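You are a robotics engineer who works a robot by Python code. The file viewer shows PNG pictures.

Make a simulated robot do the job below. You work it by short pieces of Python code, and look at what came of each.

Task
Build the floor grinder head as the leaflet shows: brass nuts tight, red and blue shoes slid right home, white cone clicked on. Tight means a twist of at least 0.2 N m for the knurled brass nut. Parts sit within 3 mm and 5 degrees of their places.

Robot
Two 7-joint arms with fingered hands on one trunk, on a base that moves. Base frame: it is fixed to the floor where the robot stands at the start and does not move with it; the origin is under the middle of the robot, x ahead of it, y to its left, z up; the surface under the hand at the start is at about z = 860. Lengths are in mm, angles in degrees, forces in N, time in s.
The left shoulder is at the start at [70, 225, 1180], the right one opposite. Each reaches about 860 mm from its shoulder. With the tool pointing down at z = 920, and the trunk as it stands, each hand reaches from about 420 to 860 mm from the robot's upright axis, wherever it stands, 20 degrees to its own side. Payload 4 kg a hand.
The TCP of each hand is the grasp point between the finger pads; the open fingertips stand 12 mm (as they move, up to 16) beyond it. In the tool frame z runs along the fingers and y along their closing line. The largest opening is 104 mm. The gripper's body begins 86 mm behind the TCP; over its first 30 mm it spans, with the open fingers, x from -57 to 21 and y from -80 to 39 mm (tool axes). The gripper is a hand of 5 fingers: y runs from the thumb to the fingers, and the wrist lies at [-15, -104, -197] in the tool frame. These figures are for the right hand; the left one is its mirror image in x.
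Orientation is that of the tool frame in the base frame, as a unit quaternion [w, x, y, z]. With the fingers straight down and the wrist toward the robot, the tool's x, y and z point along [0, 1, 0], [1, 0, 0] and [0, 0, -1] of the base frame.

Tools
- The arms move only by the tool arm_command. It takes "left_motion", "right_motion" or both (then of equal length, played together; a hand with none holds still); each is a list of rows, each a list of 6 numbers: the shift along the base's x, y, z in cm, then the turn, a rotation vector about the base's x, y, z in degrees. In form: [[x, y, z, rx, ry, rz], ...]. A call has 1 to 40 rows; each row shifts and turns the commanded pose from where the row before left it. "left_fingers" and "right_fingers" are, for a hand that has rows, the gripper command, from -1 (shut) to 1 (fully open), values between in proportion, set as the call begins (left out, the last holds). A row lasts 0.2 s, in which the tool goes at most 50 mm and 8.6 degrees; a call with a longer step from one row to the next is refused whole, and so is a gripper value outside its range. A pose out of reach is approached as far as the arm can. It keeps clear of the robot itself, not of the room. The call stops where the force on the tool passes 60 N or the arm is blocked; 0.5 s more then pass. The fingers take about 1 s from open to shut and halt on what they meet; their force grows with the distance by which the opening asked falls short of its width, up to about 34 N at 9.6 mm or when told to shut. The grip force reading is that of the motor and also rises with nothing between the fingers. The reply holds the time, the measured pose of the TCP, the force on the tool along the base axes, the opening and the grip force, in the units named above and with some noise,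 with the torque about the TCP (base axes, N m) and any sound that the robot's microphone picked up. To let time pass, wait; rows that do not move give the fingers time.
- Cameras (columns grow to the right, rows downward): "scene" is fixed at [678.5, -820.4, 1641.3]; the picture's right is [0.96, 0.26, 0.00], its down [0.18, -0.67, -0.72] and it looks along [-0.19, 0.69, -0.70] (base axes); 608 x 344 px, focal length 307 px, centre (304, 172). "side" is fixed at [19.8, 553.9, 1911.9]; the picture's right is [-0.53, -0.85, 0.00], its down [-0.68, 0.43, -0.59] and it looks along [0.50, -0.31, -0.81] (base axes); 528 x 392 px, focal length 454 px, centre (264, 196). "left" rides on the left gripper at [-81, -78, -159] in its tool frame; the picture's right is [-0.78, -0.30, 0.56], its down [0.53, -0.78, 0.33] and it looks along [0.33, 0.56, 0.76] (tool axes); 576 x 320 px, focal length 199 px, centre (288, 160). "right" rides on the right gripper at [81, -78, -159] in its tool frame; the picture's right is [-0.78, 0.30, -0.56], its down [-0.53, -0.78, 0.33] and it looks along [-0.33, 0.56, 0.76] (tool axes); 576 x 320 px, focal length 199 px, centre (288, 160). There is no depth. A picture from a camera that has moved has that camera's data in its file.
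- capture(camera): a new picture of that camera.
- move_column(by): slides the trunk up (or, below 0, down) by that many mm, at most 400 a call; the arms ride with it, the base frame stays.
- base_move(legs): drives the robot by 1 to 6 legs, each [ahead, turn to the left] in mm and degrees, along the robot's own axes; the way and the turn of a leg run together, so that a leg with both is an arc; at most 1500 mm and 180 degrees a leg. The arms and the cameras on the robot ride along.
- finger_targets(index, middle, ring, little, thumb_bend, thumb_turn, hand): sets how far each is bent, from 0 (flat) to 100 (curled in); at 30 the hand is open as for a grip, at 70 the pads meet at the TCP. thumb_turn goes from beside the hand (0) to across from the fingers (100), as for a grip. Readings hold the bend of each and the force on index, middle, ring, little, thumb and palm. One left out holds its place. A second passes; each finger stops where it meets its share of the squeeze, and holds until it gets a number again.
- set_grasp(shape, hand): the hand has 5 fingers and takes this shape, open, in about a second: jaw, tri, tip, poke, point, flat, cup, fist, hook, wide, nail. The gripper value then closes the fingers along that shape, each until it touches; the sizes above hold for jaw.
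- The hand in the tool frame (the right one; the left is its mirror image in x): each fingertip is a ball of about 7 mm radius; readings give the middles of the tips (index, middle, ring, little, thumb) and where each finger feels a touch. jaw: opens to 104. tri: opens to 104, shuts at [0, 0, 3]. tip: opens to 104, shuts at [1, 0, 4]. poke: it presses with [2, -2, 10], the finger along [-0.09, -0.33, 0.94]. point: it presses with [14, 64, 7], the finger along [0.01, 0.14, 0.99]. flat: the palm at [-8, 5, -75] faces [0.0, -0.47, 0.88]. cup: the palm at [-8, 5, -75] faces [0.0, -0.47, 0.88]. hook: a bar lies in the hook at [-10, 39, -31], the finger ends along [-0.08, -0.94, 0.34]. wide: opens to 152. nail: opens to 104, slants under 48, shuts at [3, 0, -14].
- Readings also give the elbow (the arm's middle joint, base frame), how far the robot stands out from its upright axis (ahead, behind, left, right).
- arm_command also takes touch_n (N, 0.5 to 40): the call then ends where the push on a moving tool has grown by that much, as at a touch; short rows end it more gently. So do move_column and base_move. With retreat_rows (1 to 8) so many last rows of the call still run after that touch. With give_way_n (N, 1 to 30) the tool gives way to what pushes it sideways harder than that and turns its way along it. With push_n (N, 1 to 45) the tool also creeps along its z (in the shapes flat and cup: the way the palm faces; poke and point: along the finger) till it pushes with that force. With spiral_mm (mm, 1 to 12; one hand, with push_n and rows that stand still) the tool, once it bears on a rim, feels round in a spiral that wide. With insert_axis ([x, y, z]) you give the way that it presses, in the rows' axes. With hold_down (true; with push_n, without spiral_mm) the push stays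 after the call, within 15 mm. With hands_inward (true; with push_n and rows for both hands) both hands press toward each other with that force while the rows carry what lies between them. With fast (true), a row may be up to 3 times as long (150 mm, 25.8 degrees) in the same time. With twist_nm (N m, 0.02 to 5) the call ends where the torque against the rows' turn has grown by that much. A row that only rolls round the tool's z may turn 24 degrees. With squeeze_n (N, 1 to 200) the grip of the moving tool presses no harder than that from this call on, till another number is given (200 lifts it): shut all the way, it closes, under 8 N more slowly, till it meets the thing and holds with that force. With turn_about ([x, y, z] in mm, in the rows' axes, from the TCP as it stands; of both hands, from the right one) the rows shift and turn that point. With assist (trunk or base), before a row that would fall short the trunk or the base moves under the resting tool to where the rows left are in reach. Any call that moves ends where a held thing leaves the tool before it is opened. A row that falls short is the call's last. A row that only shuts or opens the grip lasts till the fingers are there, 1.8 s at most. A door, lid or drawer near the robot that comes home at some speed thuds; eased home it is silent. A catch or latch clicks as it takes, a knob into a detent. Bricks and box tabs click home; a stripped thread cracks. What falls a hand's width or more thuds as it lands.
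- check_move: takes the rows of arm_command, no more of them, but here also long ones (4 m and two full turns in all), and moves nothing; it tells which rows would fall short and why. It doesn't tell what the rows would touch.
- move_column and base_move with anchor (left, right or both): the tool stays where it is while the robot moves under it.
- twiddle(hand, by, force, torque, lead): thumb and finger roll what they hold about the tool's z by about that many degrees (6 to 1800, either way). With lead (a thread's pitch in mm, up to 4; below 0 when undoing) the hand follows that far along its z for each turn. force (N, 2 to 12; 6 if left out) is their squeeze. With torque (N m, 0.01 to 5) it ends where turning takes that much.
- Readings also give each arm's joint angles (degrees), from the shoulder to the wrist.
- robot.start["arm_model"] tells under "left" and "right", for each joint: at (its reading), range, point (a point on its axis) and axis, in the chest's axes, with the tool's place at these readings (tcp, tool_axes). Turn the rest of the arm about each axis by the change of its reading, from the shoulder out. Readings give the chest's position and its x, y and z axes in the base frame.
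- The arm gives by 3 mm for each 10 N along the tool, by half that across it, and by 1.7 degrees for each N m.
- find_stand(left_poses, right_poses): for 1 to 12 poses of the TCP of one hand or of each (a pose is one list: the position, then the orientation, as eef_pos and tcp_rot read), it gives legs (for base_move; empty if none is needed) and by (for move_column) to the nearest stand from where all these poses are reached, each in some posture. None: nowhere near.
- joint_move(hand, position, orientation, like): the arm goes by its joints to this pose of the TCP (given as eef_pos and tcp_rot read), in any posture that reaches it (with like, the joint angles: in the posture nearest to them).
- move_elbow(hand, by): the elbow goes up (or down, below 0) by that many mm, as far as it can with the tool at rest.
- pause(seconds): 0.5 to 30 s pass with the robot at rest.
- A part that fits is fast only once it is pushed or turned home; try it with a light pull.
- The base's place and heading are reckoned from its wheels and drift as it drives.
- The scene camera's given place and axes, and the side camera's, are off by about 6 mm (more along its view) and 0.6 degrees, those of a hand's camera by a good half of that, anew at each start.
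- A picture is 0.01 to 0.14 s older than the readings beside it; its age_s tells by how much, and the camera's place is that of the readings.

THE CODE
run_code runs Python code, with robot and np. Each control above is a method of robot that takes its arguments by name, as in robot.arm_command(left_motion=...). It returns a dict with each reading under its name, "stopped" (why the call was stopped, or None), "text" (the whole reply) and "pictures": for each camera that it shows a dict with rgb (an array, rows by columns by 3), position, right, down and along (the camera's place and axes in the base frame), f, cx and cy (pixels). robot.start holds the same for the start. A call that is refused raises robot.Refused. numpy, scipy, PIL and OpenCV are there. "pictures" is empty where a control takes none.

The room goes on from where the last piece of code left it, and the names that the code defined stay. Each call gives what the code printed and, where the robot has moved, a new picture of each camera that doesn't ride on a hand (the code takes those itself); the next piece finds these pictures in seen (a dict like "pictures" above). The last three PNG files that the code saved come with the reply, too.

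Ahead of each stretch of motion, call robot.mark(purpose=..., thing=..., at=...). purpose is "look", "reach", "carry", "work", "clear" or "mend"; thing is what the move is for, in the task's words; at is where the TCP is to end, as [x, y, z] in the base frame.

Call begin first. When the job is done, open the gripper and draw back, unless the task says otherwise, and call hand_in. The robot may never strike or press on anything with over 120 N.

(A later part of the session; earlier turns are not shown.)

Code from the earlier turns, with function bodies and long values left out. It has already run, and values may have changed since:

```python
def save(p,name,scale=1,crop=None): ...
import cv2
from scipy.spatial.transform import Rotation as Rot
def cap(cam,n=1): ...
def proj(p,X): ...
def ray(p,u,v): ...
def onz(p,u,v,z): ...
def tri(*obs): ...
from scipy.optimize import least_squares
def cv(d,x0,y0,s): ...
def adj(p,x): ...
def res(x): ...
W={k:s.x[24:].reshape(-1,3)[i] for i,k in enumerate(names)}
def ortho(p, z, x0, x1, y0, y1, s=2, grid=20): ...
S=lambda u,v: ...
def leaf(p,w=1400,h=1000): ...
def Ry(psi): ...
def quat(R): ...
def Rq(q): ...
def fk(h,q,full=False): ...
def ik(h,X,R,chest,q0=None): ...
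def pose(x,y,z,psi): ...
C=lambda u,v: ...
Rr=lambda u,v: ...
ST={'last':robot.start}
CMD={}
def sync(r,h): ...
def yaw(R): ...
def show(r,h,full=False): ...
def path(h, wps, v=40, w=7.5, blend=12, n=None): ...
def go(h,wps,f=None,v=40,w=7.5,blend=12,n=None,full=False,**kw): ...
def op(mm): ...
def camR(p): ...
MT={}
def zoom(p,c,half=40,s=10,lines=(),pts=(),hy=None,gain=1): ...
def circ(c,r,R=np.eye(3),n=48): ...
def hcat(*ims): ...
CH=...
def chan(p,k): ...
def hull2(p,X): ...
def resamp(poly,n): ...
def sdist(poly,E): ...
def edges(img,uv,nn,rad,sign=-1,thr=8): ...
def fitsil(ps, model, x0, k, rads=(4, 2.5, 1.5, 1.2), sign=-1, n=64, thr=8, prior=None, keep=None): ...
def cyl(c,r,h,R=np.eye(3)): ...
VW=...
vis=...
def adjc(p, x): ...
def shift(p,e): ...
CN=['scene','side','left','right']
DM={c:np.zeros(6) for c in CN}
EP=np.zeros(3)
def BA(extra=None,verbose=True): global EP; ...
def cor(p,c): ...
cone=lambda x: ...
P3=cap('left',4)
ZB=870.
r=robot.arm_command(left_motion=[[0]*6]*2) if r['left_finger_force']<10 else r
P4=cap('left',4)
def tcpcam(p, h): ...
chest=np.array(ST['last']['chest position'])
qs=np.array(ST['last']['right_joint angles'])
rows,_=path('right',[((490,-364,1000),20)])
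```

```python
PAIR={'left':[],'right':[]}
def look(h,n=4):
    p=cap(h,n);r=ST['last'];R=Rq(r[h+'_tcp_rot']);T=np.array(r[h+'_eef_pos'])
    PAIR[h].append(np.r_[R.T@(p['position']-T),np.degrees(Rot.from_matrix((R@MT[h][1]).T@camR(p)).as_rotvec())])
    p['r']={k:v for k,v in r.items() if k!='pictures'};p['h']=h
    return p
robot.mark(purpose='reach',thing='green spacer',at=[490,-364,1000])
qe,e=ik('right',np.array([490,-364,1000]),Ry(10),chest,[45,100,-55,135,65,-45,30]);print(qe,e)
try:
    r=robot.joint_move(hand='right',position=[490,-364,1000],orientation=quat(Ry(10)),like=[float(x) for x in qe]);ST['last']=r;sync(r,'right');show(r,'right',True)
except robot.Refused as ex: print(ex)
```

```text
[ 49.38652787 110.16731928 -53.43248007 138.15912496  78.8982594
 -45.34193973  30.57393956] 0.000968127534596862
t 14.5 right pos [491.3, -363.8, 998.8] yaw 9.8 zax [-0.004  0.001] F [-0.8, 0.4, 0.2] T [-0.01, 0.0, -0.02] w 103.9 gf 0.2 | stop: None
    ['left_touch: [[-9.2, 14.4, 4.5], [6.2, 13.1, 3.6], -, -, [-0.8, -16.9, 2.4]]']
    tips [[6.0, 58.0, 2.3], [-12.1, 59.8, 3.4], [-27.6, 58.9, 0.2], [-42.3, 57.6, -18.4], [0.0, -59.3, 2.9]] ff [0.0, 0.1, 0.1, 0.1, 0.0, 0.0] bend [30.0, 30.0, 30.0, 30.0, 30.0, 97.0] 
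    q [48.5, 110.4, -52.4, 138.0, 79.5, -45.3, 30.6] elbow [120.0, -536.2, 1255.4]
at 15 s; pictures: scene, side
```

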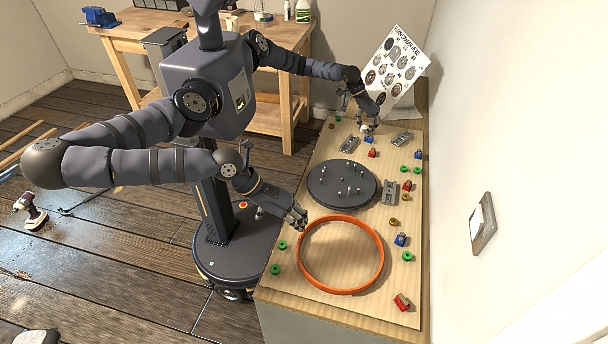

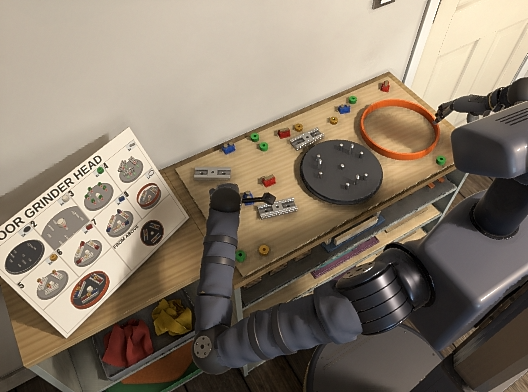

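```python
PR1=look('right')
robot.mark(purpose='carry',thing='white cone',at=[608,-81,908])
go('left',[((645,258,935),None),((635,180,975),None),((612,-20,975),None),((608,-81,958),-30)],blend=20,full=True)
P5=look('left',6);save(P5,'a.png',2.5);save(zoom(P5,(340,200),80,9,hy=70,gain=1.4),'b.png');save(PR1,'c.png',2.5)
```

```text
t 17.5 left pos [606.4, -82.0, 955.1] yaw -29.6 zax [-0.004 -0.   ] F [-0.1, -0.4, -0.2] T [-0.02, -0.02, 0.03] w 21.3 gf 19.8 | stop: None
    ['left_touch: [[-9.2, 13.4, 3.8], [7.6, 12.0, 3.0], -, -, [-1.3, -17.3, 2.6]]', "left joints allow a turn about the tool's z of: [170.0, -130.0]"]
    tips [[-9.1, 18.0, 3.9], [8.2, 16.7, 3.1], [25.2, -4.4, -66.0], [37.0, -5.5, -71.3], [-0.3, -21.2, 3.3]] ff [12.8, 7.0, 0.1, 0.1, 19.6, 0.1] bend [61.0, 63.0, 100.0, 100.0, 59.0, 100.0] 
    q [57.5, 8.1, -61.1, 106.2, 33.3, -93.4, 44.4] elbow [466.9, 257.3, 1014.4]
at 17 s; pictures: scene, side, a.png, b.png, c.png
```

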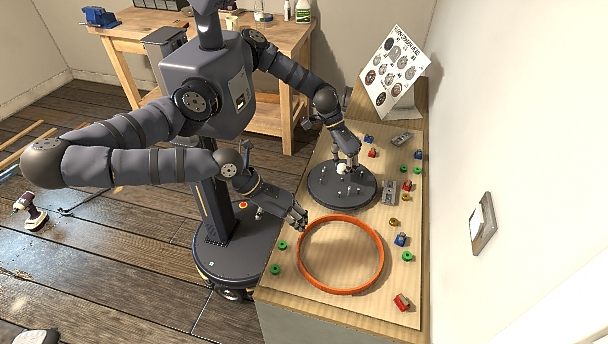

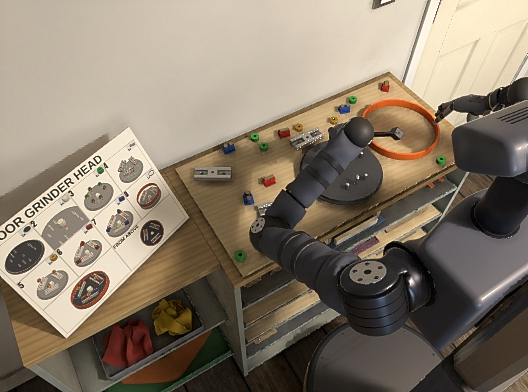

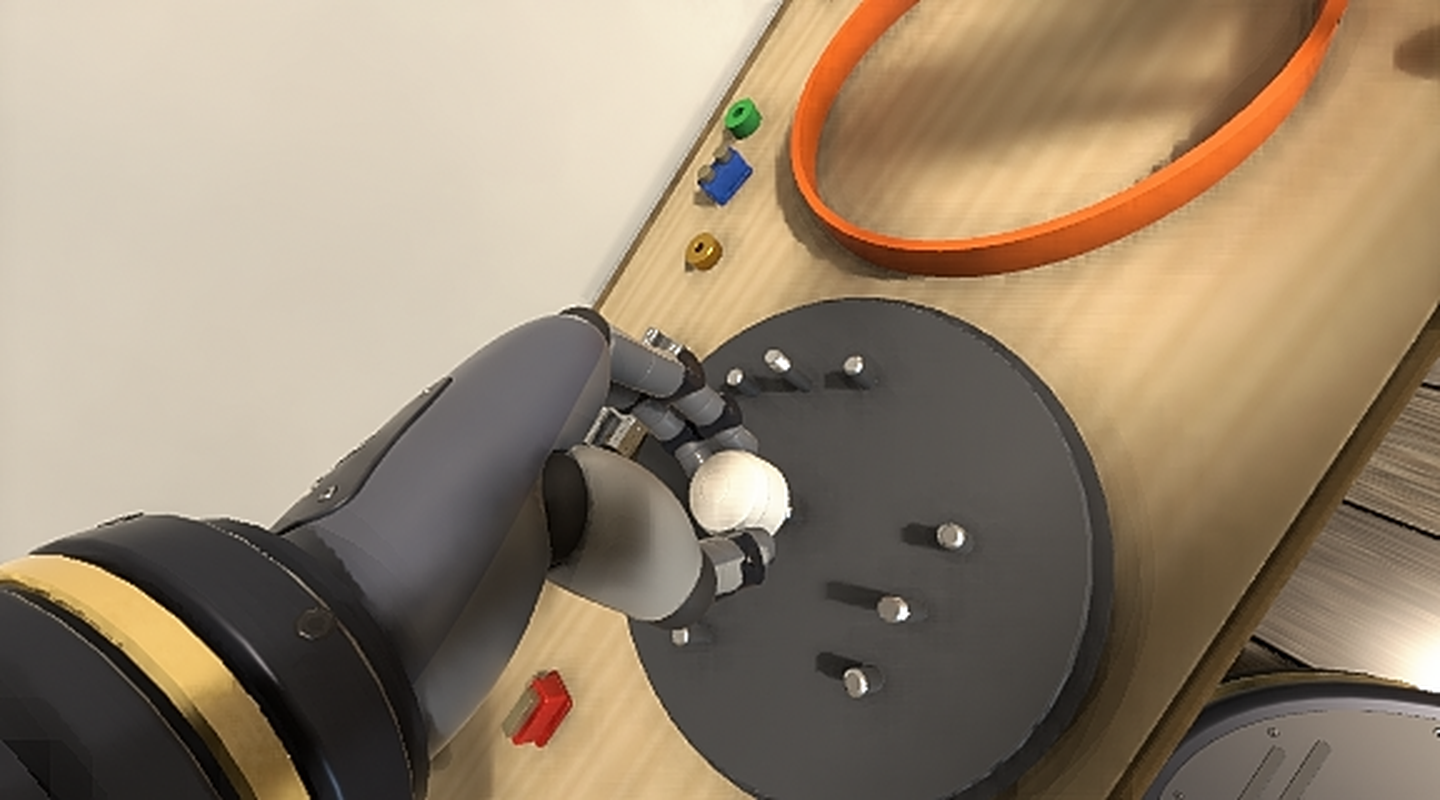

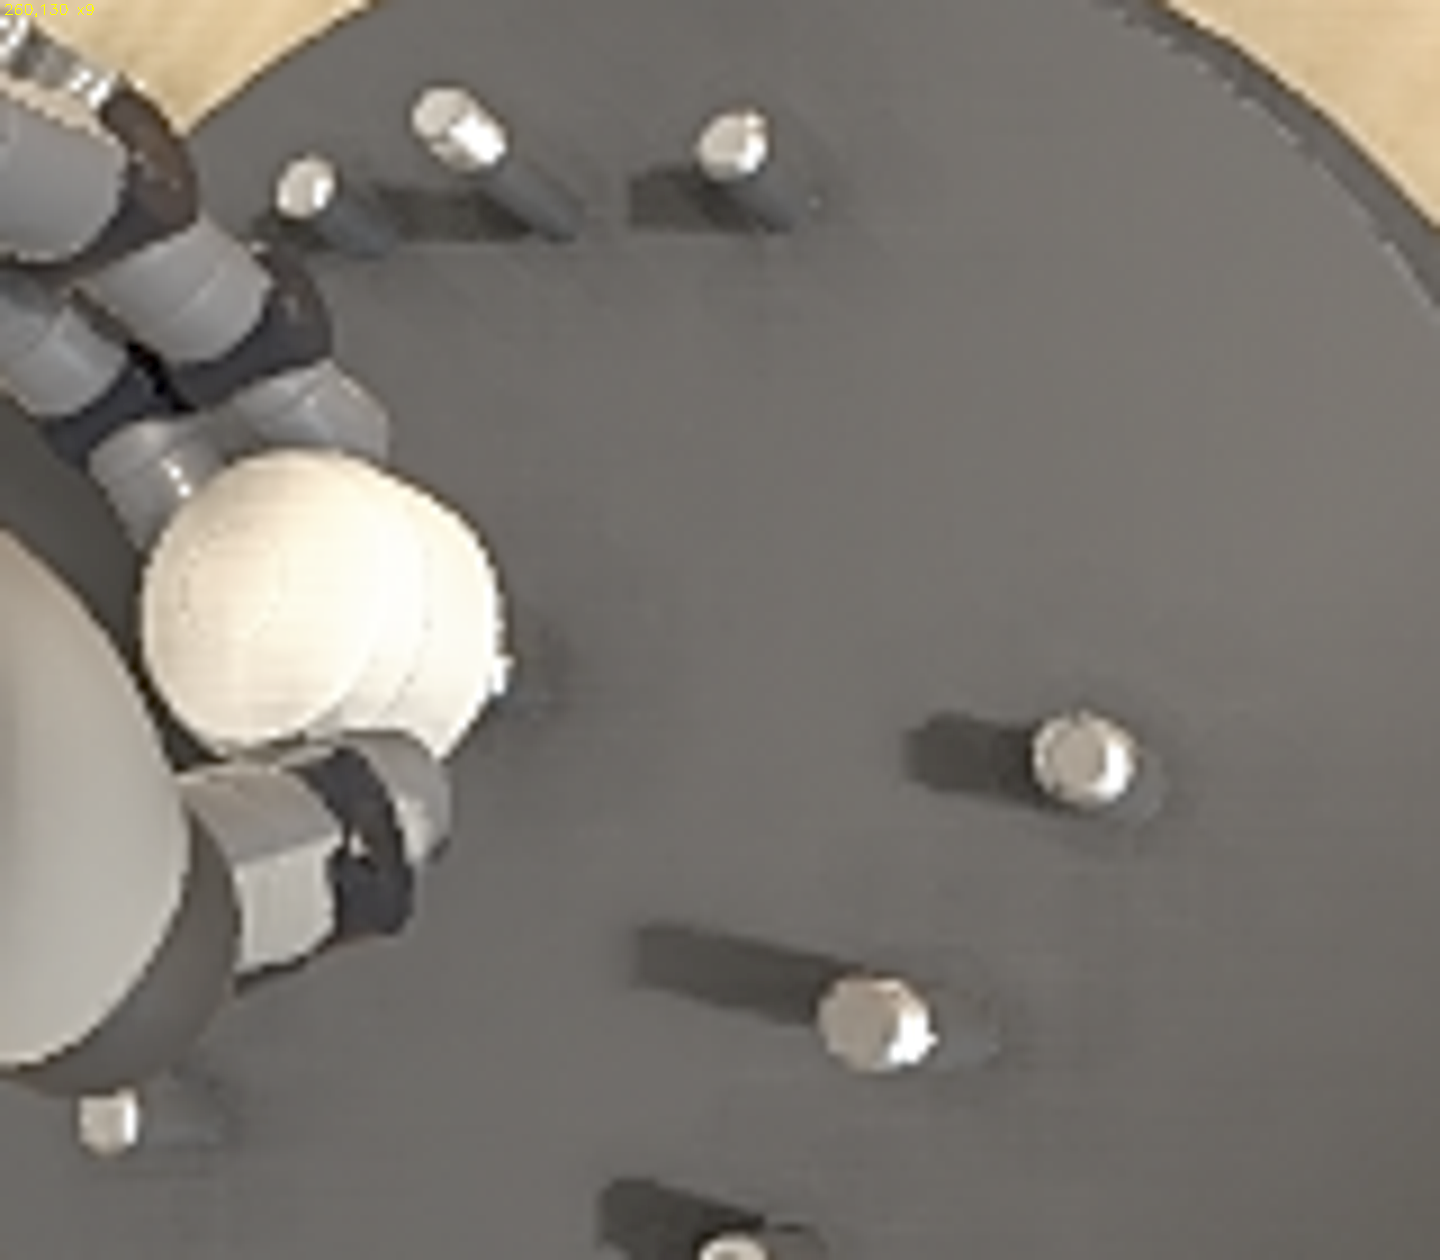

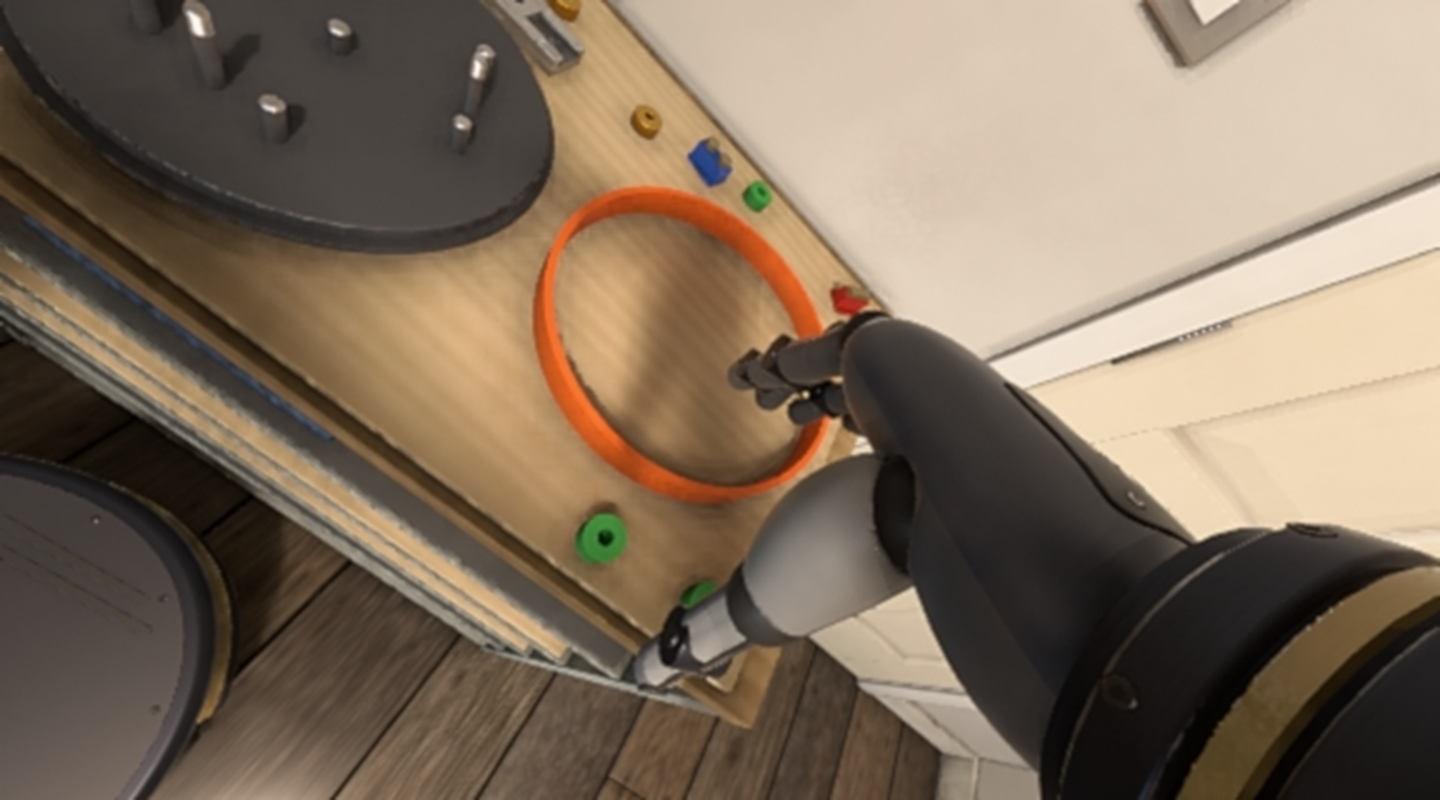

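```python
q=cor(P5,'left')
def vcat(*ims):
    Wd=max(i.shape[1] for i in ims);return np.vstack([np.pad(i,((0,4),(0,Wd-i.shape[1]),(0,0))) for i in ims])
ks=['p1','p3','s2','p4','p5','s3','p6']
Z=[zoom(q,W[k],12,15,pts=[W[k]],gain=1.3) for k in ks]
save(vcat(hcat(*Z[:4]),hcat(*Z[4:])),'a.png')
for k in ks: print(k,proj(q,W[k]))
qr=cor(PR1,'right');ks=['c','s2','p4','p5','s3']
Z=[zoom(qr,W[k],14,12,pts=[W[k]],gain=1.3) for k in ks]
save(vcat(hcat(*Z[:3]),hcat(*Z[3:])),'b.png')
for k in ks: print(k,proj(qr,W[k]))
print(PAIR, P5['r']['chest position'])
```

```text
p1 [[273.14848853 254.47208718]]
p3 [[294.72797452 151.27739705]]
s2 [[311.5891425  144.94066561]]
p4 [[342.84542311 146.84972362]]
p5 [[382.57349979 215.39193987]]
s3 [[359.04052626 245.47560421]]
p6 [[343.63662359 274.17735769]]
c [[132.68789165  10.13373297]]
s2 [[188.42115832  24.19373526]]
p4 [[181.92453125  47.79110955]]
p5 [[104.68504768  40.05267009]]
s3 [[73.64227067  4.47257388]]
{'left': [array([-8.03318661e+01, -7.71786646e+01, -1.58916252e+02,  6.97422663e-02,
       -1.02774541e-01,  1.56332094e-01])], 'right': [array([ 8.16679449e+01, -7.92223374e+01, -1.57631558e+02,  7.30694086e-02,
        1.57176111e-01, -8.68808444e-03])]} [116.7, 0.5, 1183.0]
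at 17 s; pictures: a.png, b.png
```

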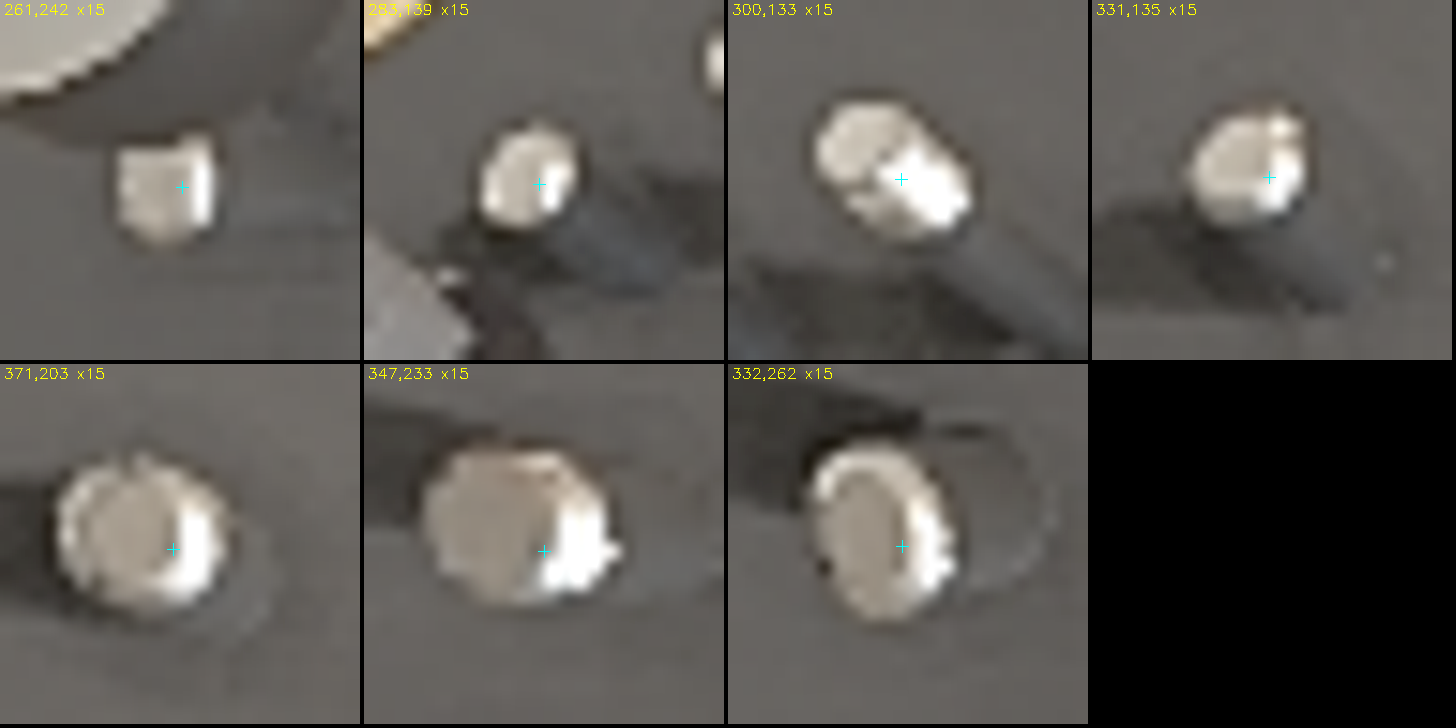

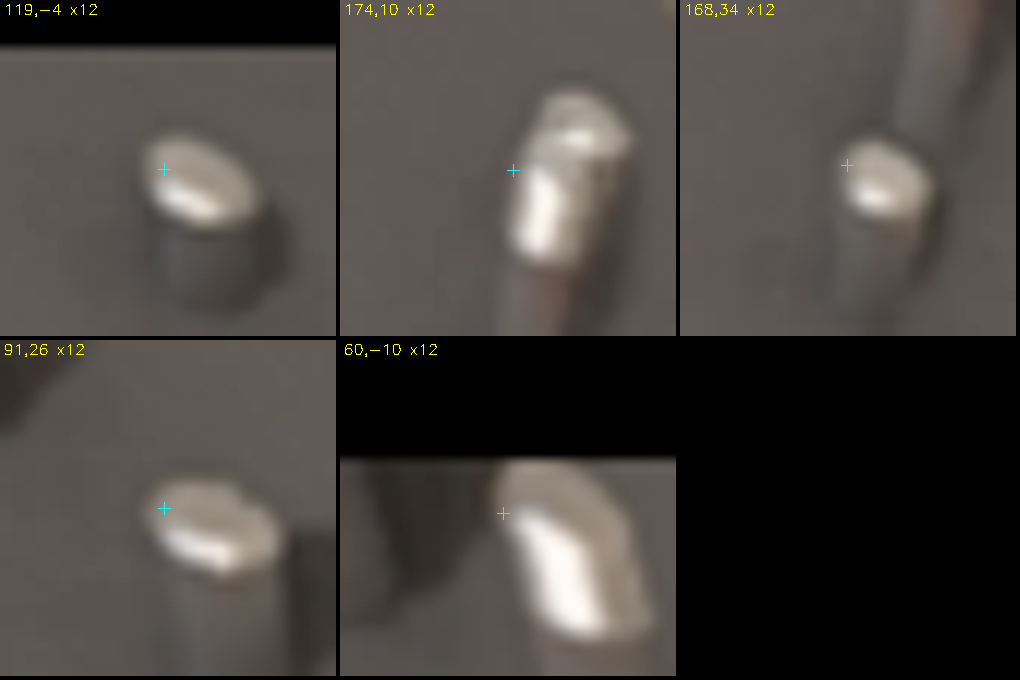

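```python
def autoobs(V,ks,q=None):
    q=q or V.get('q') or cor(V['p'],V['cam'])
    for k in ks:
        z=W[k][2];h=16 if k[0]=='g' else 12
        x,e,n=fitsil([q],lambda x:cyl([x[0],x[1],z],x[2],h),[*W[k][:2],12],'green' if k[0]=='g' else 'brass',rads=(4,2.5,1.5,1.2))
        if n>50 and e<.45: V['obs'][k]=proj(q,[x[0],x[1],z])[0]
        else: V['obs'].pop(k,None);print('skip',V['cam'],k,n,e)
VW.append(dict(p=P5,cam='left',ep=1,obs=dict(Pp1=(271.3,254.7),Pp3=(293.1,150.5),Ps2=(308.9,142.5),Pp4=(340.6,145.5),Pp5=(379.7,213.9),Ps3=(355.0,243.3),Pp6=(341.2,273.1))))
VW.append(dict(p=PR1,cam='right',ep=1,obs=dict(Pc=(135.9,10.3),Ps2=(194.3,19.6),Pp4=(185.7,48.3),Pp5=(108.7,40.3))))
for V,ks in zip(VW,vis+[['gD','nC'],['gD','nC','gE']]): autoobs(V,ks)
def pat(d):  # d: cx,cy,theta,a,b
    o={'c':np.array(d[:2])}
    for s,pa,pb,an in (('s1','p1','p2',60),('s2','p3','p4',-60),('s3','p5','p6',180)):
        t=np.radians(an+d[2]);u=np.array([np.cos(t),np.sin(t)]);w=np.array([-u[1],u[0]])
        o[s]=o['c']+d[3]*u;o[pa]=o[s]+d[4]*w;o[pb]=o[s]-d[4]*w
    return o
DISC=np.array([609,-80,-.7,66,32,915.5,934,907.5])
def BA(verbose=True):
    global EP,DISC
    pk=set(pat(DISC))|{'P'+k for k in pat(DISC)}
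    names=sorted({k for V in VW for k in V['obs'] if k not in pk and sum(k in U['obs'] for U in VW)>1});nv=len(VW)
    for k in names:
        if k not in W: W[k]=tri(*[(V['p'],*V['obs'][k]) for V in VW if k in V['obs']])[0]
    K=[[k for k in V['obs'] if k in names or k in pk] for V in VW];uv=[np.array([V['obs'][k] for k in K[i]]) for i,V in enumerate(VW)]
    sg=[np.array([.25 if k[0] in 'gnrhP' else .6 for k in K[i]])[:,None]*(1.6 if V['cam'] in('scene','side') else 1) for i,V in enumerate(VW)]
    def cam(x,i):
        V=VW[i];q=V['p'];j=CN.index(V['cam'])
        if j>1: q=adj(q,x[38+6*i:44+6*i])
        q=adjc(q,x[6*j:6*j+6])
        return shift(q,x[24:27]) if V['ep']==0 else q
    def pts(x):
        D=dict(zip(names,x[38+6*nv:].reshape(-1,3)));d=x[27:38]
        for k,v in pat(d).items():
            j='psc'.index(k[0]);D['P'+k]=np.r_[v,d[5+j]];D[k]=np.r_[v,d[5+j]-d[8+j]]
        return D
    def res(x):
        r=[];D=pts(x)
        for j in range(4):
            s=1 if j<2 else .55;r+=[x[6*j:6*j+3]/(np.array([3.5,3.5,5])*s),x[6*j+3:6*j+6]/(.4*s)]
        r.append(x[24:27]/[4,4,.3]);r.append((x[35:38]-[1,4,1])/[1,2,1])
        for i in range(nv):
            r+=[x[38+6*i:41+6*i]/.5,x[41+6*i:44+6*i]/.1,((proj(cam(x,i),[D[k] for k in K[i]])-uv[i])/sg[i]).ravel()]
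        for grp,z0,s0 in ((['gA','gB','gC','gD','gE','gF'],886,.7),(['nA','nB','nC'],882,1),(['r1','r2','r3'],886.5,3)):
            z=np.array([D[k][2] for k in grp]);r+=[(z-z.mean())/.3,[(z.mean()-z0)/s0]]
        return np.concatenate(r)
    x0=np.r_[np.concatenate([DM[c] for c in CN]),EP,DISC,[1,4,1],np.zeros(6*nv),np.array([W[k] for k in names]).ravel()]
    s=least_squares(res,x0,loss='soft_l1',f_scale=1.5,max_nfev=20);x=s.x
    for j,c in enumerate(CN): DM[c]=x[6*j:6*j+6]
    EP=x[24:27];DISC=x[27:35]
    for i,V in enumerate(VW): V['q']=cam(x,i)
    W.update(pts(x))
    sd=np.sqrt(np.diag(np.linalg.pinv(s.jac.T@s.jac)))
    if verbose:
        for j,c in enumerate(CN): print(c,np.round(DM[c],2),'sd',np.round(sd[6*j:6*j+6],2))
        print('EP',np.round(EP,2),'DISC',np.round(x[27:38],2),np.round(sd[27:35],2),'rms',np.sqrt(np.mean(s.fun**2)))
        print({k:np.round(W[k],1).tolist() for k in W if k[0] in 'gnrP'})
        print([round(float(np.sqrt(np.mean((proj(V['q'],[W[k] for k in K[i]])-uv[i])**2))),2) for i,V in enumerate(VW)])
        print(np.round(x[38:38+6*nv].reshape(-1,6)[-4:],2))
BA()
q=VW[7]['q'];T=np.array(P5['r']['left_eef_pos']);R=Rq(P5['r']['left_tcp_rot'])
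x,e,n=fitsil([q],lambda x:cyl([x[0],x[1],T[2]-13.4+x[3]],x[2],x[3]),[T[0],T[1],16,20],'grey',prior=[0,0,1,1],keep=lambda p,E:((E[:,1]<202)&(E[:,0]>283))|((E[:,0]>310)&(E[:,1]>208)))
print(x,e,n,T)
save(zoom(q,(300,198),30,14,lines=[circ([x[0],x[1],T[2]-13.4],x[2]),circ([x[0],x[1],T[2]-13.4+x[3]],x[2]),circ(W['Pc'],4)]),'a.png')
```

```text
skip right gE 46 0.4130034064782836
scene [ 0.57 -0.21 -1.53  0.07 -0.04 -0.27] sd [2.81 2.59 2.85 0.14 0.15 0.18]
side [ 0.17  0.35 -0.96 -0.05 -0.09 -0.47] sd [2.86 2.91 2.98 0.13 0.13 0.14]
left [-1.92  0.11  2.14 -0.05 -0.15 -0.26] sd [1.29 1.24 1.14 0.12 0.12 0.11]
right [-0.04 -2.91  2.7  -0.03 -0.02  0.25] sd [1.17 1.55 1.16 0.12 0.12 0.12]
EP [0.52 0.13 0.03] DISC [ 6.1181e+02 -8.1030e+01 -4.0000e-01  6.5950e+01  3.2050e+01  9.1592e+02
  9.3363e+02  9.0813e+02  1.6300e+00  4.9500e+00  1.1100e+00] [1.4  1.27 0.13 0.17 0.14 0.81 0.98 0.9 ] rms 0.9712054906306319
{'gA': [525.2, 307.8, 886.3], 'gB': [814.5, 58.6, 886.3], 'gC': [862.1, 61.9, 886.2], 'gD': [838.9, -304.6, 886.2], 'gE': [491.4, -364.3, 886.3], 'gF': [496.8, -440.8, 886.3], 'nA': [508.7, 247.4, 881.5], 'nB': [827.4, -79.0, 881.4], 'nC': [794.9, -193.2, 881.5], 'r1': [601.1, 147.2, 885.7], 'r2': [802.9, 241.7, 885.8], 'r3': [772.6, -72.3, 885.7], 'Pc': [611.8, -81.0, 908.1], 'Ps1': [645.2, -24.1, 933.6], 'Pp1': [617.5, -7.9, 915.9], 'Pp2': [672.8, -40.4, 915.9], 'Ps2': [644.4, -138.4, 933.6], 'Pp3': [672.3, -122.5, 915.9], 'Pp4': [616.5, -154.2, 915.9], 'Ps3': [545.9, -80.6, 933.6], 'Pp5': [545.6, -112.6, 915.9], 'Pp6': [546.1, -48.5, 915.9]}
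[0.35, 0.25, 0.36, 0.29, 0.21, 0.27, 0.07, 0.26, 0.98]
[[-0.07 -0.07  0.46  0.02 -0.01  0.01]
 [ 0.18 -0.12  0.06 -0.03 -0.03  0.01]
 [ 0.03 -0.23  0.23 -0.05 -0.01  0.01]
 [-0.23  0.46 -0.02  0.   -0.03  0.04]]
[606.41946905 -82.26723768  15.95157708  19.58856904] 0.15965721993169701 28 [606.4 -82.  955.1]
at 17 s; pictures: a.png
```

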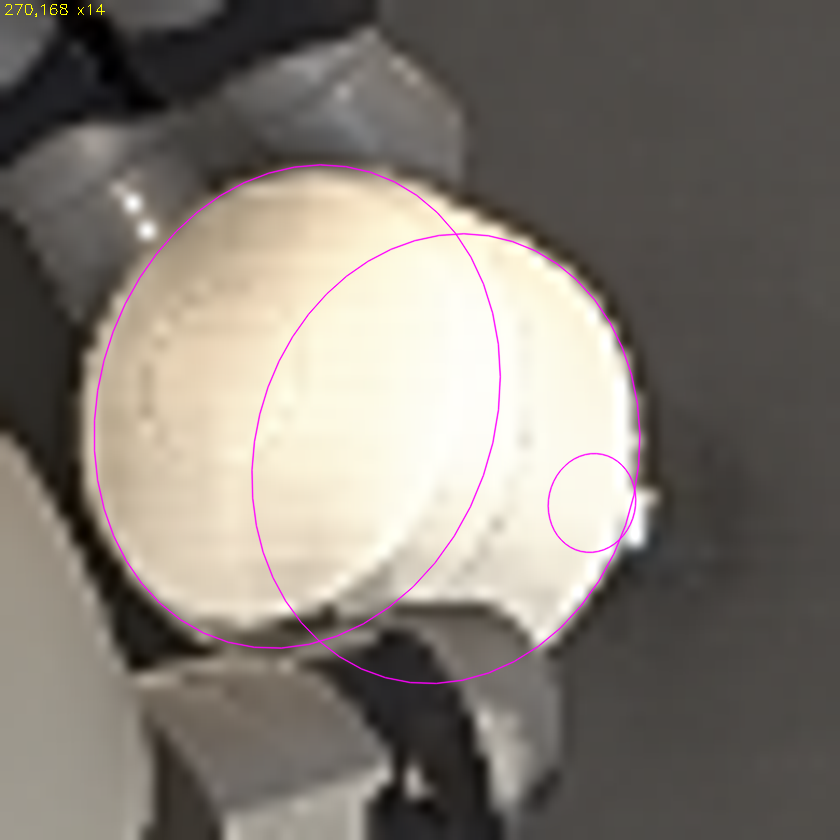

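```python
sync(ST['last'],'left')
go('left',[((611.8,-80.7,935),None),((611.8,-80.7,926),None)],v=15,full=True)
P6=look('left',6);q=cor(P6,'left');T=np.array(P6['r']['left_eef_pos'])
x,e,n=fitsil([q],lambda x:cyl([x[0],x[1],T[2]-13.4+x[3]],x[2],x[3]),[T[0],T[1],16,20],'grey',prior=[0,0,1,1],keep=lambda p,E:((E[:,1]<202)&(E[:,0]>283))|((E[:,0]>310)&(E[:,1]>200)))
print(x,e,n,T)
ks=['Pp3','Ps2','Pp4','Pp5','Ps3','Pp6']
Z=[zoom(q,W[k],12,15,lines=[circ(W[k],2.8)],gain=1.3) for k in ks]
save(vcat(hcat(*Z[:3]),hcat(*Z[3:])),'a.png')
for k in ks: print(k,proj(q,W[k]))
```

```text
t 18.7 left pos [612.3, -79.5, 927.9] yaw -29.6 zax [-0.004 -0.   ] F [0.0, 0.6, 0.4] T [0.0, -0.02, -0.05] w 21.3 gf 20.1 | stop: None
    ['left_touch: [[-9.1, 13.7, 3.7], [7.3, 12.3, 3.2], -, -, [-1.2, -17.1, 2.3]]', "left joints allow a turn about the tool's z of: [160.0, -130.0]"]
    tips [[-9.1, 18.0, 3.9], [8.2, 16.7, 3.1], [25.2, -4.4, -66.0], [37.0, -5.5, -71.3], [-0.3, -21.2, 3.3]] ff [12.8, 7.0, 0.1, 0.0, 19.6, 0.0] bend [61.0, 63.0, 100.0, 100.0, 59.0, 100.0] 
    q [55.1, 9.2, -62.4, 104.6, 31.3, -89.6, 43.5] elbow [461.4, 261.8, 999.9]
[610.82186356 -79.48392899  15.93845984  19.46189475] 0.2014857993526052 31 [612.3 -79.5 927.9]
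Pp3 [[284.52737332 141.22540492]]
Ps2 [[300.01007388 130.76579198]]
Pp4 [[336.30323223 134.12883886]]
Pp5 [[380.39728094 209.90884478]]
Ps3 [[350.77827715 244.15733743]]
Pp6 [[335.6304342  278.58642829]]
at 19 s; pictures: scene, side, a.png
```

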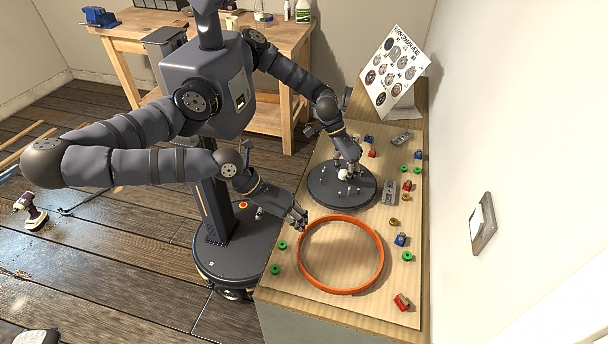

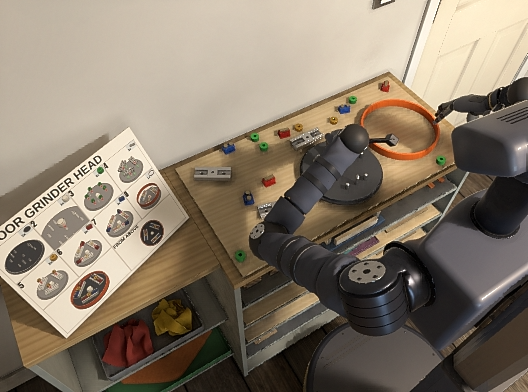

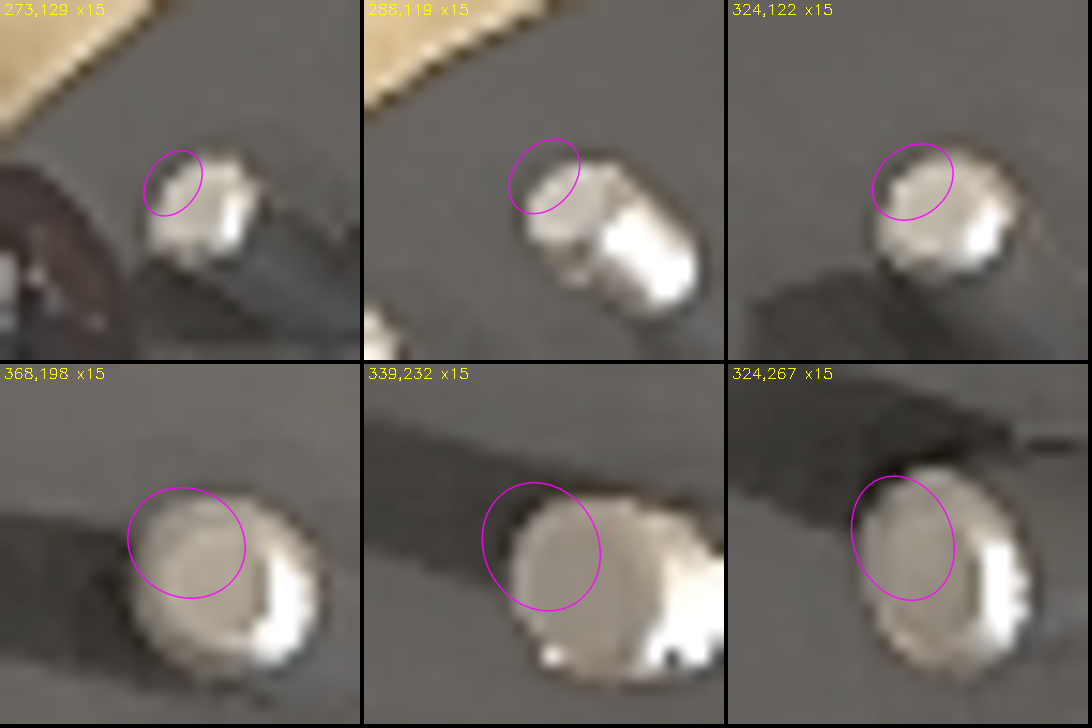

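```python
print(PAIR['left'])
for i in range(3):
    p=robot.capture(camera='left')['pictures']['left'];print(p['position'],p['along'],p['right'],p['age_s'])
print(P6['position'],P6['along'])
r=robot.pause(seconds=.5);ST['last']=r;show(r,'left');print(r['chest position'],r['chest axes'],r['robot x, y, heading'])
print(P6['r']['chest position'],P6['r']['chest axes'],P5['r']['chest position'],P5['r']['chest axes'])
for i in range(2):
    p=robot.capture(camera='left')['pictures']['left'];print(p['position'],p['along'],p['right'],p['age_s'])
P7=look('left',4)
print(cv2.phaseCorrelate(chan(P6,'grey')[100:300,320:460],chan(P7,'grey')[100:300,320:460]))
```

```text
[array([-8.03318661e+01, -7.71786646e+01, -1.58916252e+02,  6.97422663e-02,
       -1.02774541e-01,  1.56332094e-01]), array([-8.07385742e+01, -7.80957395e+01, -1.58511823e+02,  7.06388894e-02,
       -5.83252650e-02,  6.67848346e-02])]
[ 505.2 -111.  1086.9] [ 0.6451  0.0147 -0.764 ] [-0.6438 -0.5281 -0.5537] 0.128
[ 505.2 -111.  1086.9] [ 0.6451  0.0147 -0.764 ] [-0.6438 -0.5281 -0.5537] 0.128
[ 505.2 -111.  1086.9] [ 0.6451  0.0147 -0.764 ] [-0.6438 -0.5281 -0.5537] 0.128
[ 505.2 -111.  1086.9] [ 0.6451  0.0147 -0.764 ]
t 19.2 left pos [612.4, -79.6, 927.6] yaw -29.6 zax [-0.004 -0.   ] F [0.3, 0.3, -0.1] T [-0.01, -0.01, -0.01] w 21.3 gf 20.6 | stop: None
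    ['left_mean force: [0.1, -0.15, -0.22]', 'left_touch: [[-9.1, 14.0, 4.5], [7.5, 13.0, 2.5], -, -, [-0.6, -17.1, 2.4]]', 'right_mean force: [-0.33, -0.22, -0.2]']
[116.7, 0.4, 1183.0] [[1.0, 0.0011, -0.0001], [-0.0011, 1.0, 0.0002], [0.0001, -0.0002, 1.0]] [115.5, 4.2, 0.0]
[116.7, 0.4, 1183.0] [[1.0, 0.0011, -0.0001], [-0.0011, 1.0, 0.0002], [0.0001, -0.0002, 1.0]] [116.7, 0.5, 1183.0] [[1.0, 0.0011, -0.0001], [-0.0011, 1.0, 0.0001], [0.0001, -0.0001, 1.0]]
[ 505.4 -111.1 1086.5] [ 0.6452  0.0147 -0.7639] [-0.6436 -0.5283 -0.5537] 0.105
[ 505.4 -111.1 1086.5] [ 0.6452  0.0147 -0.7639] [-0.6436 -0.5283 -0.5537] 0.105
((0.048209649959346734, 0.10379772697037026), 0.9892561729509128)
at 19 s; pictures: scene, side
```

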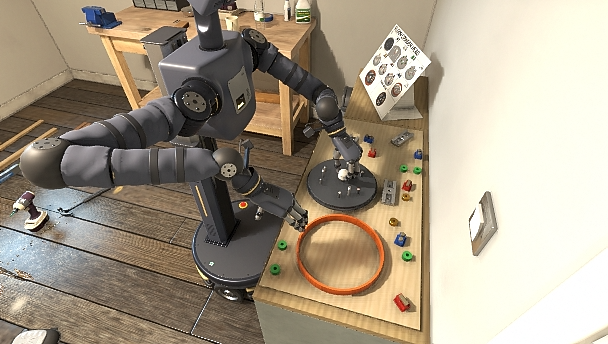

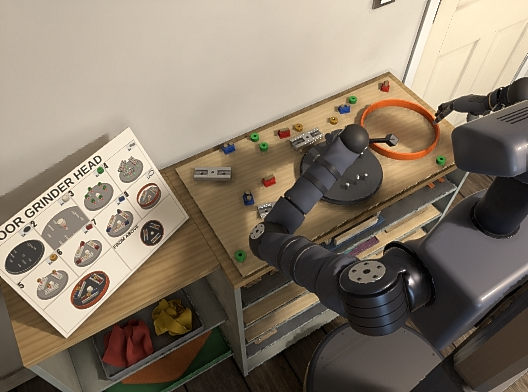

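```python
def chan(p,k):
    g=p['rgb'].astype(float)
    if k=='pin':
        g=g.mean(2);return np.minimum(g,p.get('clip',150))
    return g@np.array(CH[k])
PS={'p':[3.,4.4,1.5],'s':[2.8,4,8.],'c':[3.5,5,1.5]}
def pinm(X,sh): return np.r_[circ(X,sh[0],n=24)[:-1],circ(np.array(X)-[0,0,sh[2]],sh[1],n=24)[:-1]]
print(P6['rgb'][212,382],P6['rgb'][230,382],P6['rgb'][246,353])
q6=cor(P6,'left');q5=cor(P5,'left')
for q in (q5,q6):
  for k in ['Pp3','Pp4','Pp5','Pp6','Ps2','Ps3']:
    x,e,n=fitsil([q],lambda x:pinm([x[0],x[1],W[k][2]],x[2:]),[*W[k][:2],*PS[k[1]]],'pin',prior=[0,0,1,.3,1 if k[1]=='p' else .2],n=32,rads=(4,2.5,1.5,1.2),thr=5)
    print(k,np.round(x[:2]-W[k][:2],2),np.round(x[2:],2),round(e,2),n)
```

```text
[158 146 130] [78 74 71] [128 118 106]
Pp3 [-0.42  0.3 ] [3.   4.65 1.5 ] 0.07 32
Pp4 [-0.51  0.44] [3.   4.35 1.5 ] 0.11 32
Pp5 [-0.18  0.55] [3.   4.53 1.5 ] 0.15 31
Pp6 [-0.21  0.13] [3.   4.44 1.5 ] 0.13 32
Ps2 [-1.19  0.34] [3.63 4.05 9.74] 0.2 31
Ps3 [-0.87  0.  ] [3.78 3.97 8.37] 0.16 32
Pp3 [-3.03  0.71] [3.   4.67 1.5 ] 0.15 32
Pp4 [-3.43  1.18] [4.3  3.65 1.53] 0.14 32
Pp5 [-2.18  0.58] [3.   4.25 1.5 ] 0.13 32
Pp6 [-2.11  0.25] [3.   4.46 1.5 ] 0.13 32
Ps2 [-3.65  0.25] [ 3.12  2.64 12.37] 0.25 31
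Ps3 [-2.92 -0.02] [3.87 3.95 7.94] 0.11 32
at 19 s; pictures: none, as the robot has not moved
```

```python
def rel(h,rows,f=None,full=False,**kw):
    a={h+'_motion':[[float(v) for v in (np.r_[np.array(x[:3])/10,x[3:] if len(x)>3 else [0,0,0]])] for x in rows]}
    if f is not None: a[h+'_fingers']=f
    r=robot.arm_command(**a,**kw);ST['last']=r;sync(r,h);show(r,h,full);return r
r=rel('left',[[-1.3,-.9,-2.5]]+[[0,0,-2.5]]*8,touch_n=5,full=True)
P8=look('left');save(zoom(P8,(310,198),60,9),'a.png')
```

```text
t 21.8 left pos [611.5, -81.6, 908.2] yaw -29.6 zax [-0.002 -0.001] F [-2.9, -0.5, 0.2] T [-0.01, -0.03, 0.0] w 21.9 gf 19.8 | stop: stopped in row 9 (left hand): the force on the tool changed by as much as was asked; the commanded pose now lies on the row's line, as far along as the tool got
    ['left_touch: [[-7.9, 13.2, 4.6], [5.4, 13.2, 4.4], -, -, [0.1, -18.1, 1.7]]', "left joints allow a turn about the tool's z of: [160.0, -50.0]", 'heard: snap', "stopped in row 9 (left hand): the force on the tool changed by as much as was asked; the commanded pose now lies on the row's line, as far along as the tool got"]
    tips [[-9.2, 16.5, 3.4], [8.0, 16.9, 3.4], [25.2, -4.4, -66.0], [37.0, -5.5, -71.3], [2.0, -21.5, 3.3]] ff [11.5, 7.4, 0.0, 0.0, 20.0, 0.0] bend [63.0, 63.0, 100.0, 100.0, 58.0, 100.0] 
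    q [53.1, 9.5, -63.8, 103.8, 29.4, -87.4, 43.6] elbow [455.1, 264.1, 993.0]
at 22 s; pictures: scene, side, a.png
```

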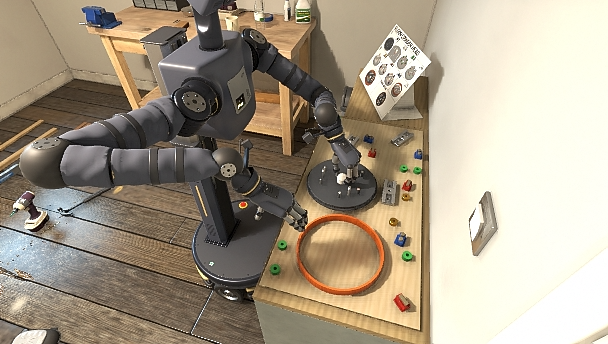

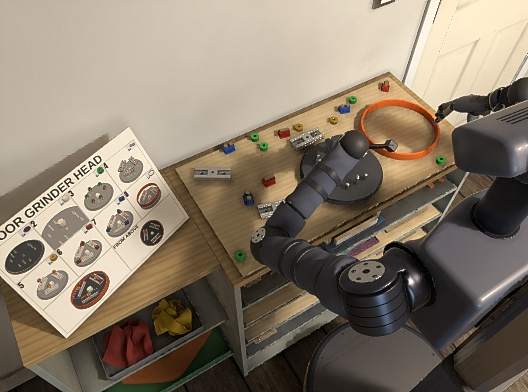

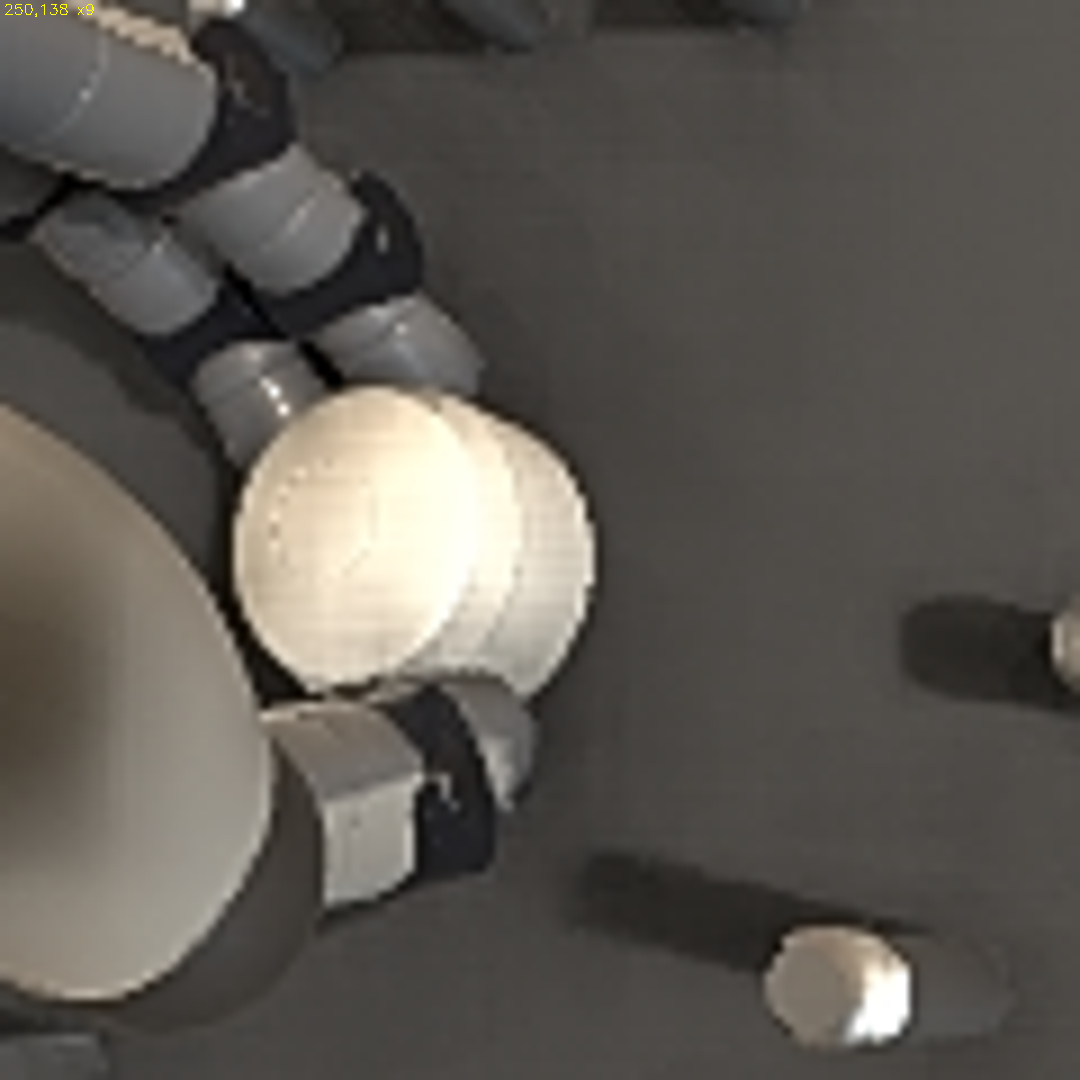

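```python
robot.mark(purpose='work',thing='white cone',at=[611,-81,907])
r=rel('left',[[0,0,-1]]*5,touch_n=9)
r=rel('left',[[0,0,1.5]]*4+[[0,0,0]]*2,full=True)
```

```text
t 23.0 left pos [611.5, -81.8, 907.7] yaw -29.8 zax [-0.001 -0.003] F [-2.6, 0.4, 6.8] T [0.02, 0.03, -0.03] w 21.7 gf 20.3 | stop: None
    ['left_touch: [[-7.8, 13.3, 3.7], [5.4, 13.1, 4.6], -, -, [0.7, -17.8, 1.8]]', "left joints allow a turn about the tool's z of: [160.0, -50.0]"]
t 24.3 left pos [611.7, -81.4, 908.2] yaw -29.7 zax [-0.003  0.001] F [-3.0, -1.3, -1.1] T [-0.05, -0.03, -0.07] w 21.9 gf 19.8 | stop: None
    ['left_mean force: [-2.45, -0.58, -1.19]', 'left_touch: [[-9.7, 12.9, 3.7], [6.3, 13.1, 4.4], -, -, [-0.2, -18.4, 1.2]]', 'right_mean force: [0.29, 0.42, 0.35]', "left joints allow a turn about the tool's z of: [160.0, -130.0]"]
    tips [[-9.2, 16.5, 3.4], [8.0, 16.9, 3.4], [25.2, -4.4, -66.0], [37.0, -5.5, -71.3], [-0.2, -22.4, 2.3]] ff [12.4, 6.0, 0.0, 0.0, 20.0, 0.0] bend [63.0, 63.0, 100.0, 100.0, 58.0, 100.0] 
    q [53.1, 9.5, -63.7, 103.8, 29.5, -87.4, 43.4] elbow [455.3, 264.5, 992.0]
at 24 s; pictures: scene, side
```

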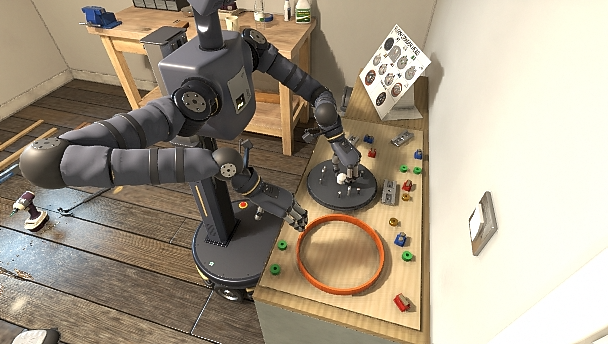

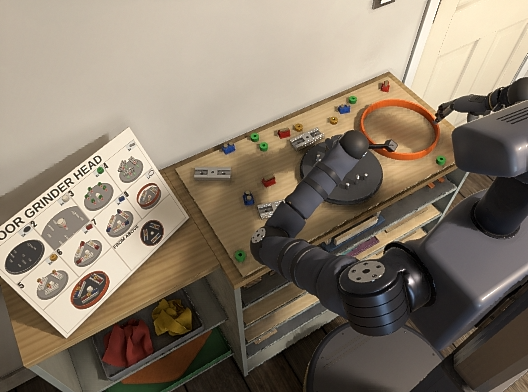

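```python
r=rel('left',[[0,0,1.2]]*2+[[0,0,0]]*2,full=True)
P9=look('left');save(zoom(P9,(310,198),60,9),'a.png')
```

```text
t 25.2 left pos [612.9, -81.1, 907.9] yaw -29.7 zax [-0.005  0.001] F [-2.5, -2.7, -7.0] T [-0.07, -0.08, -0.04] w 21.1 gf 20.0 | stop: None
    ['left_mean force: [-1.8, -2.5, -6.36]', 'left_touch: [[-9.5, 13.7, 3.9], [5.4, 13.3, 3.8], -, -, [-1.4, -17.8, 3.1]]', 'right_mean force: [0.05, 0.05, -0.13]', "left joints allow a turn about the tool's z of: [160.0, -130.0]"]
    tips [[-9.2, 16.5, 3.4], [7.4, 17.1, 3.5], [25.2, -4.4, -66.0], [37.0, -5.5, -71.3], [-0.2, -22.4, 2.3]] ff [12.8, 5.6, 0.0, 0.0, 18.6, 0.0] bend [62.0, 63.0, 100.0, 100.0, 59.0, 100.0] 
    q [53.2, 9.6, -63.6, 104.0, 29.6, -87.6, 43.4] elbow [453.6, 264.0, 993.2]
at 25 s; pictures: scene, side, a.png
```

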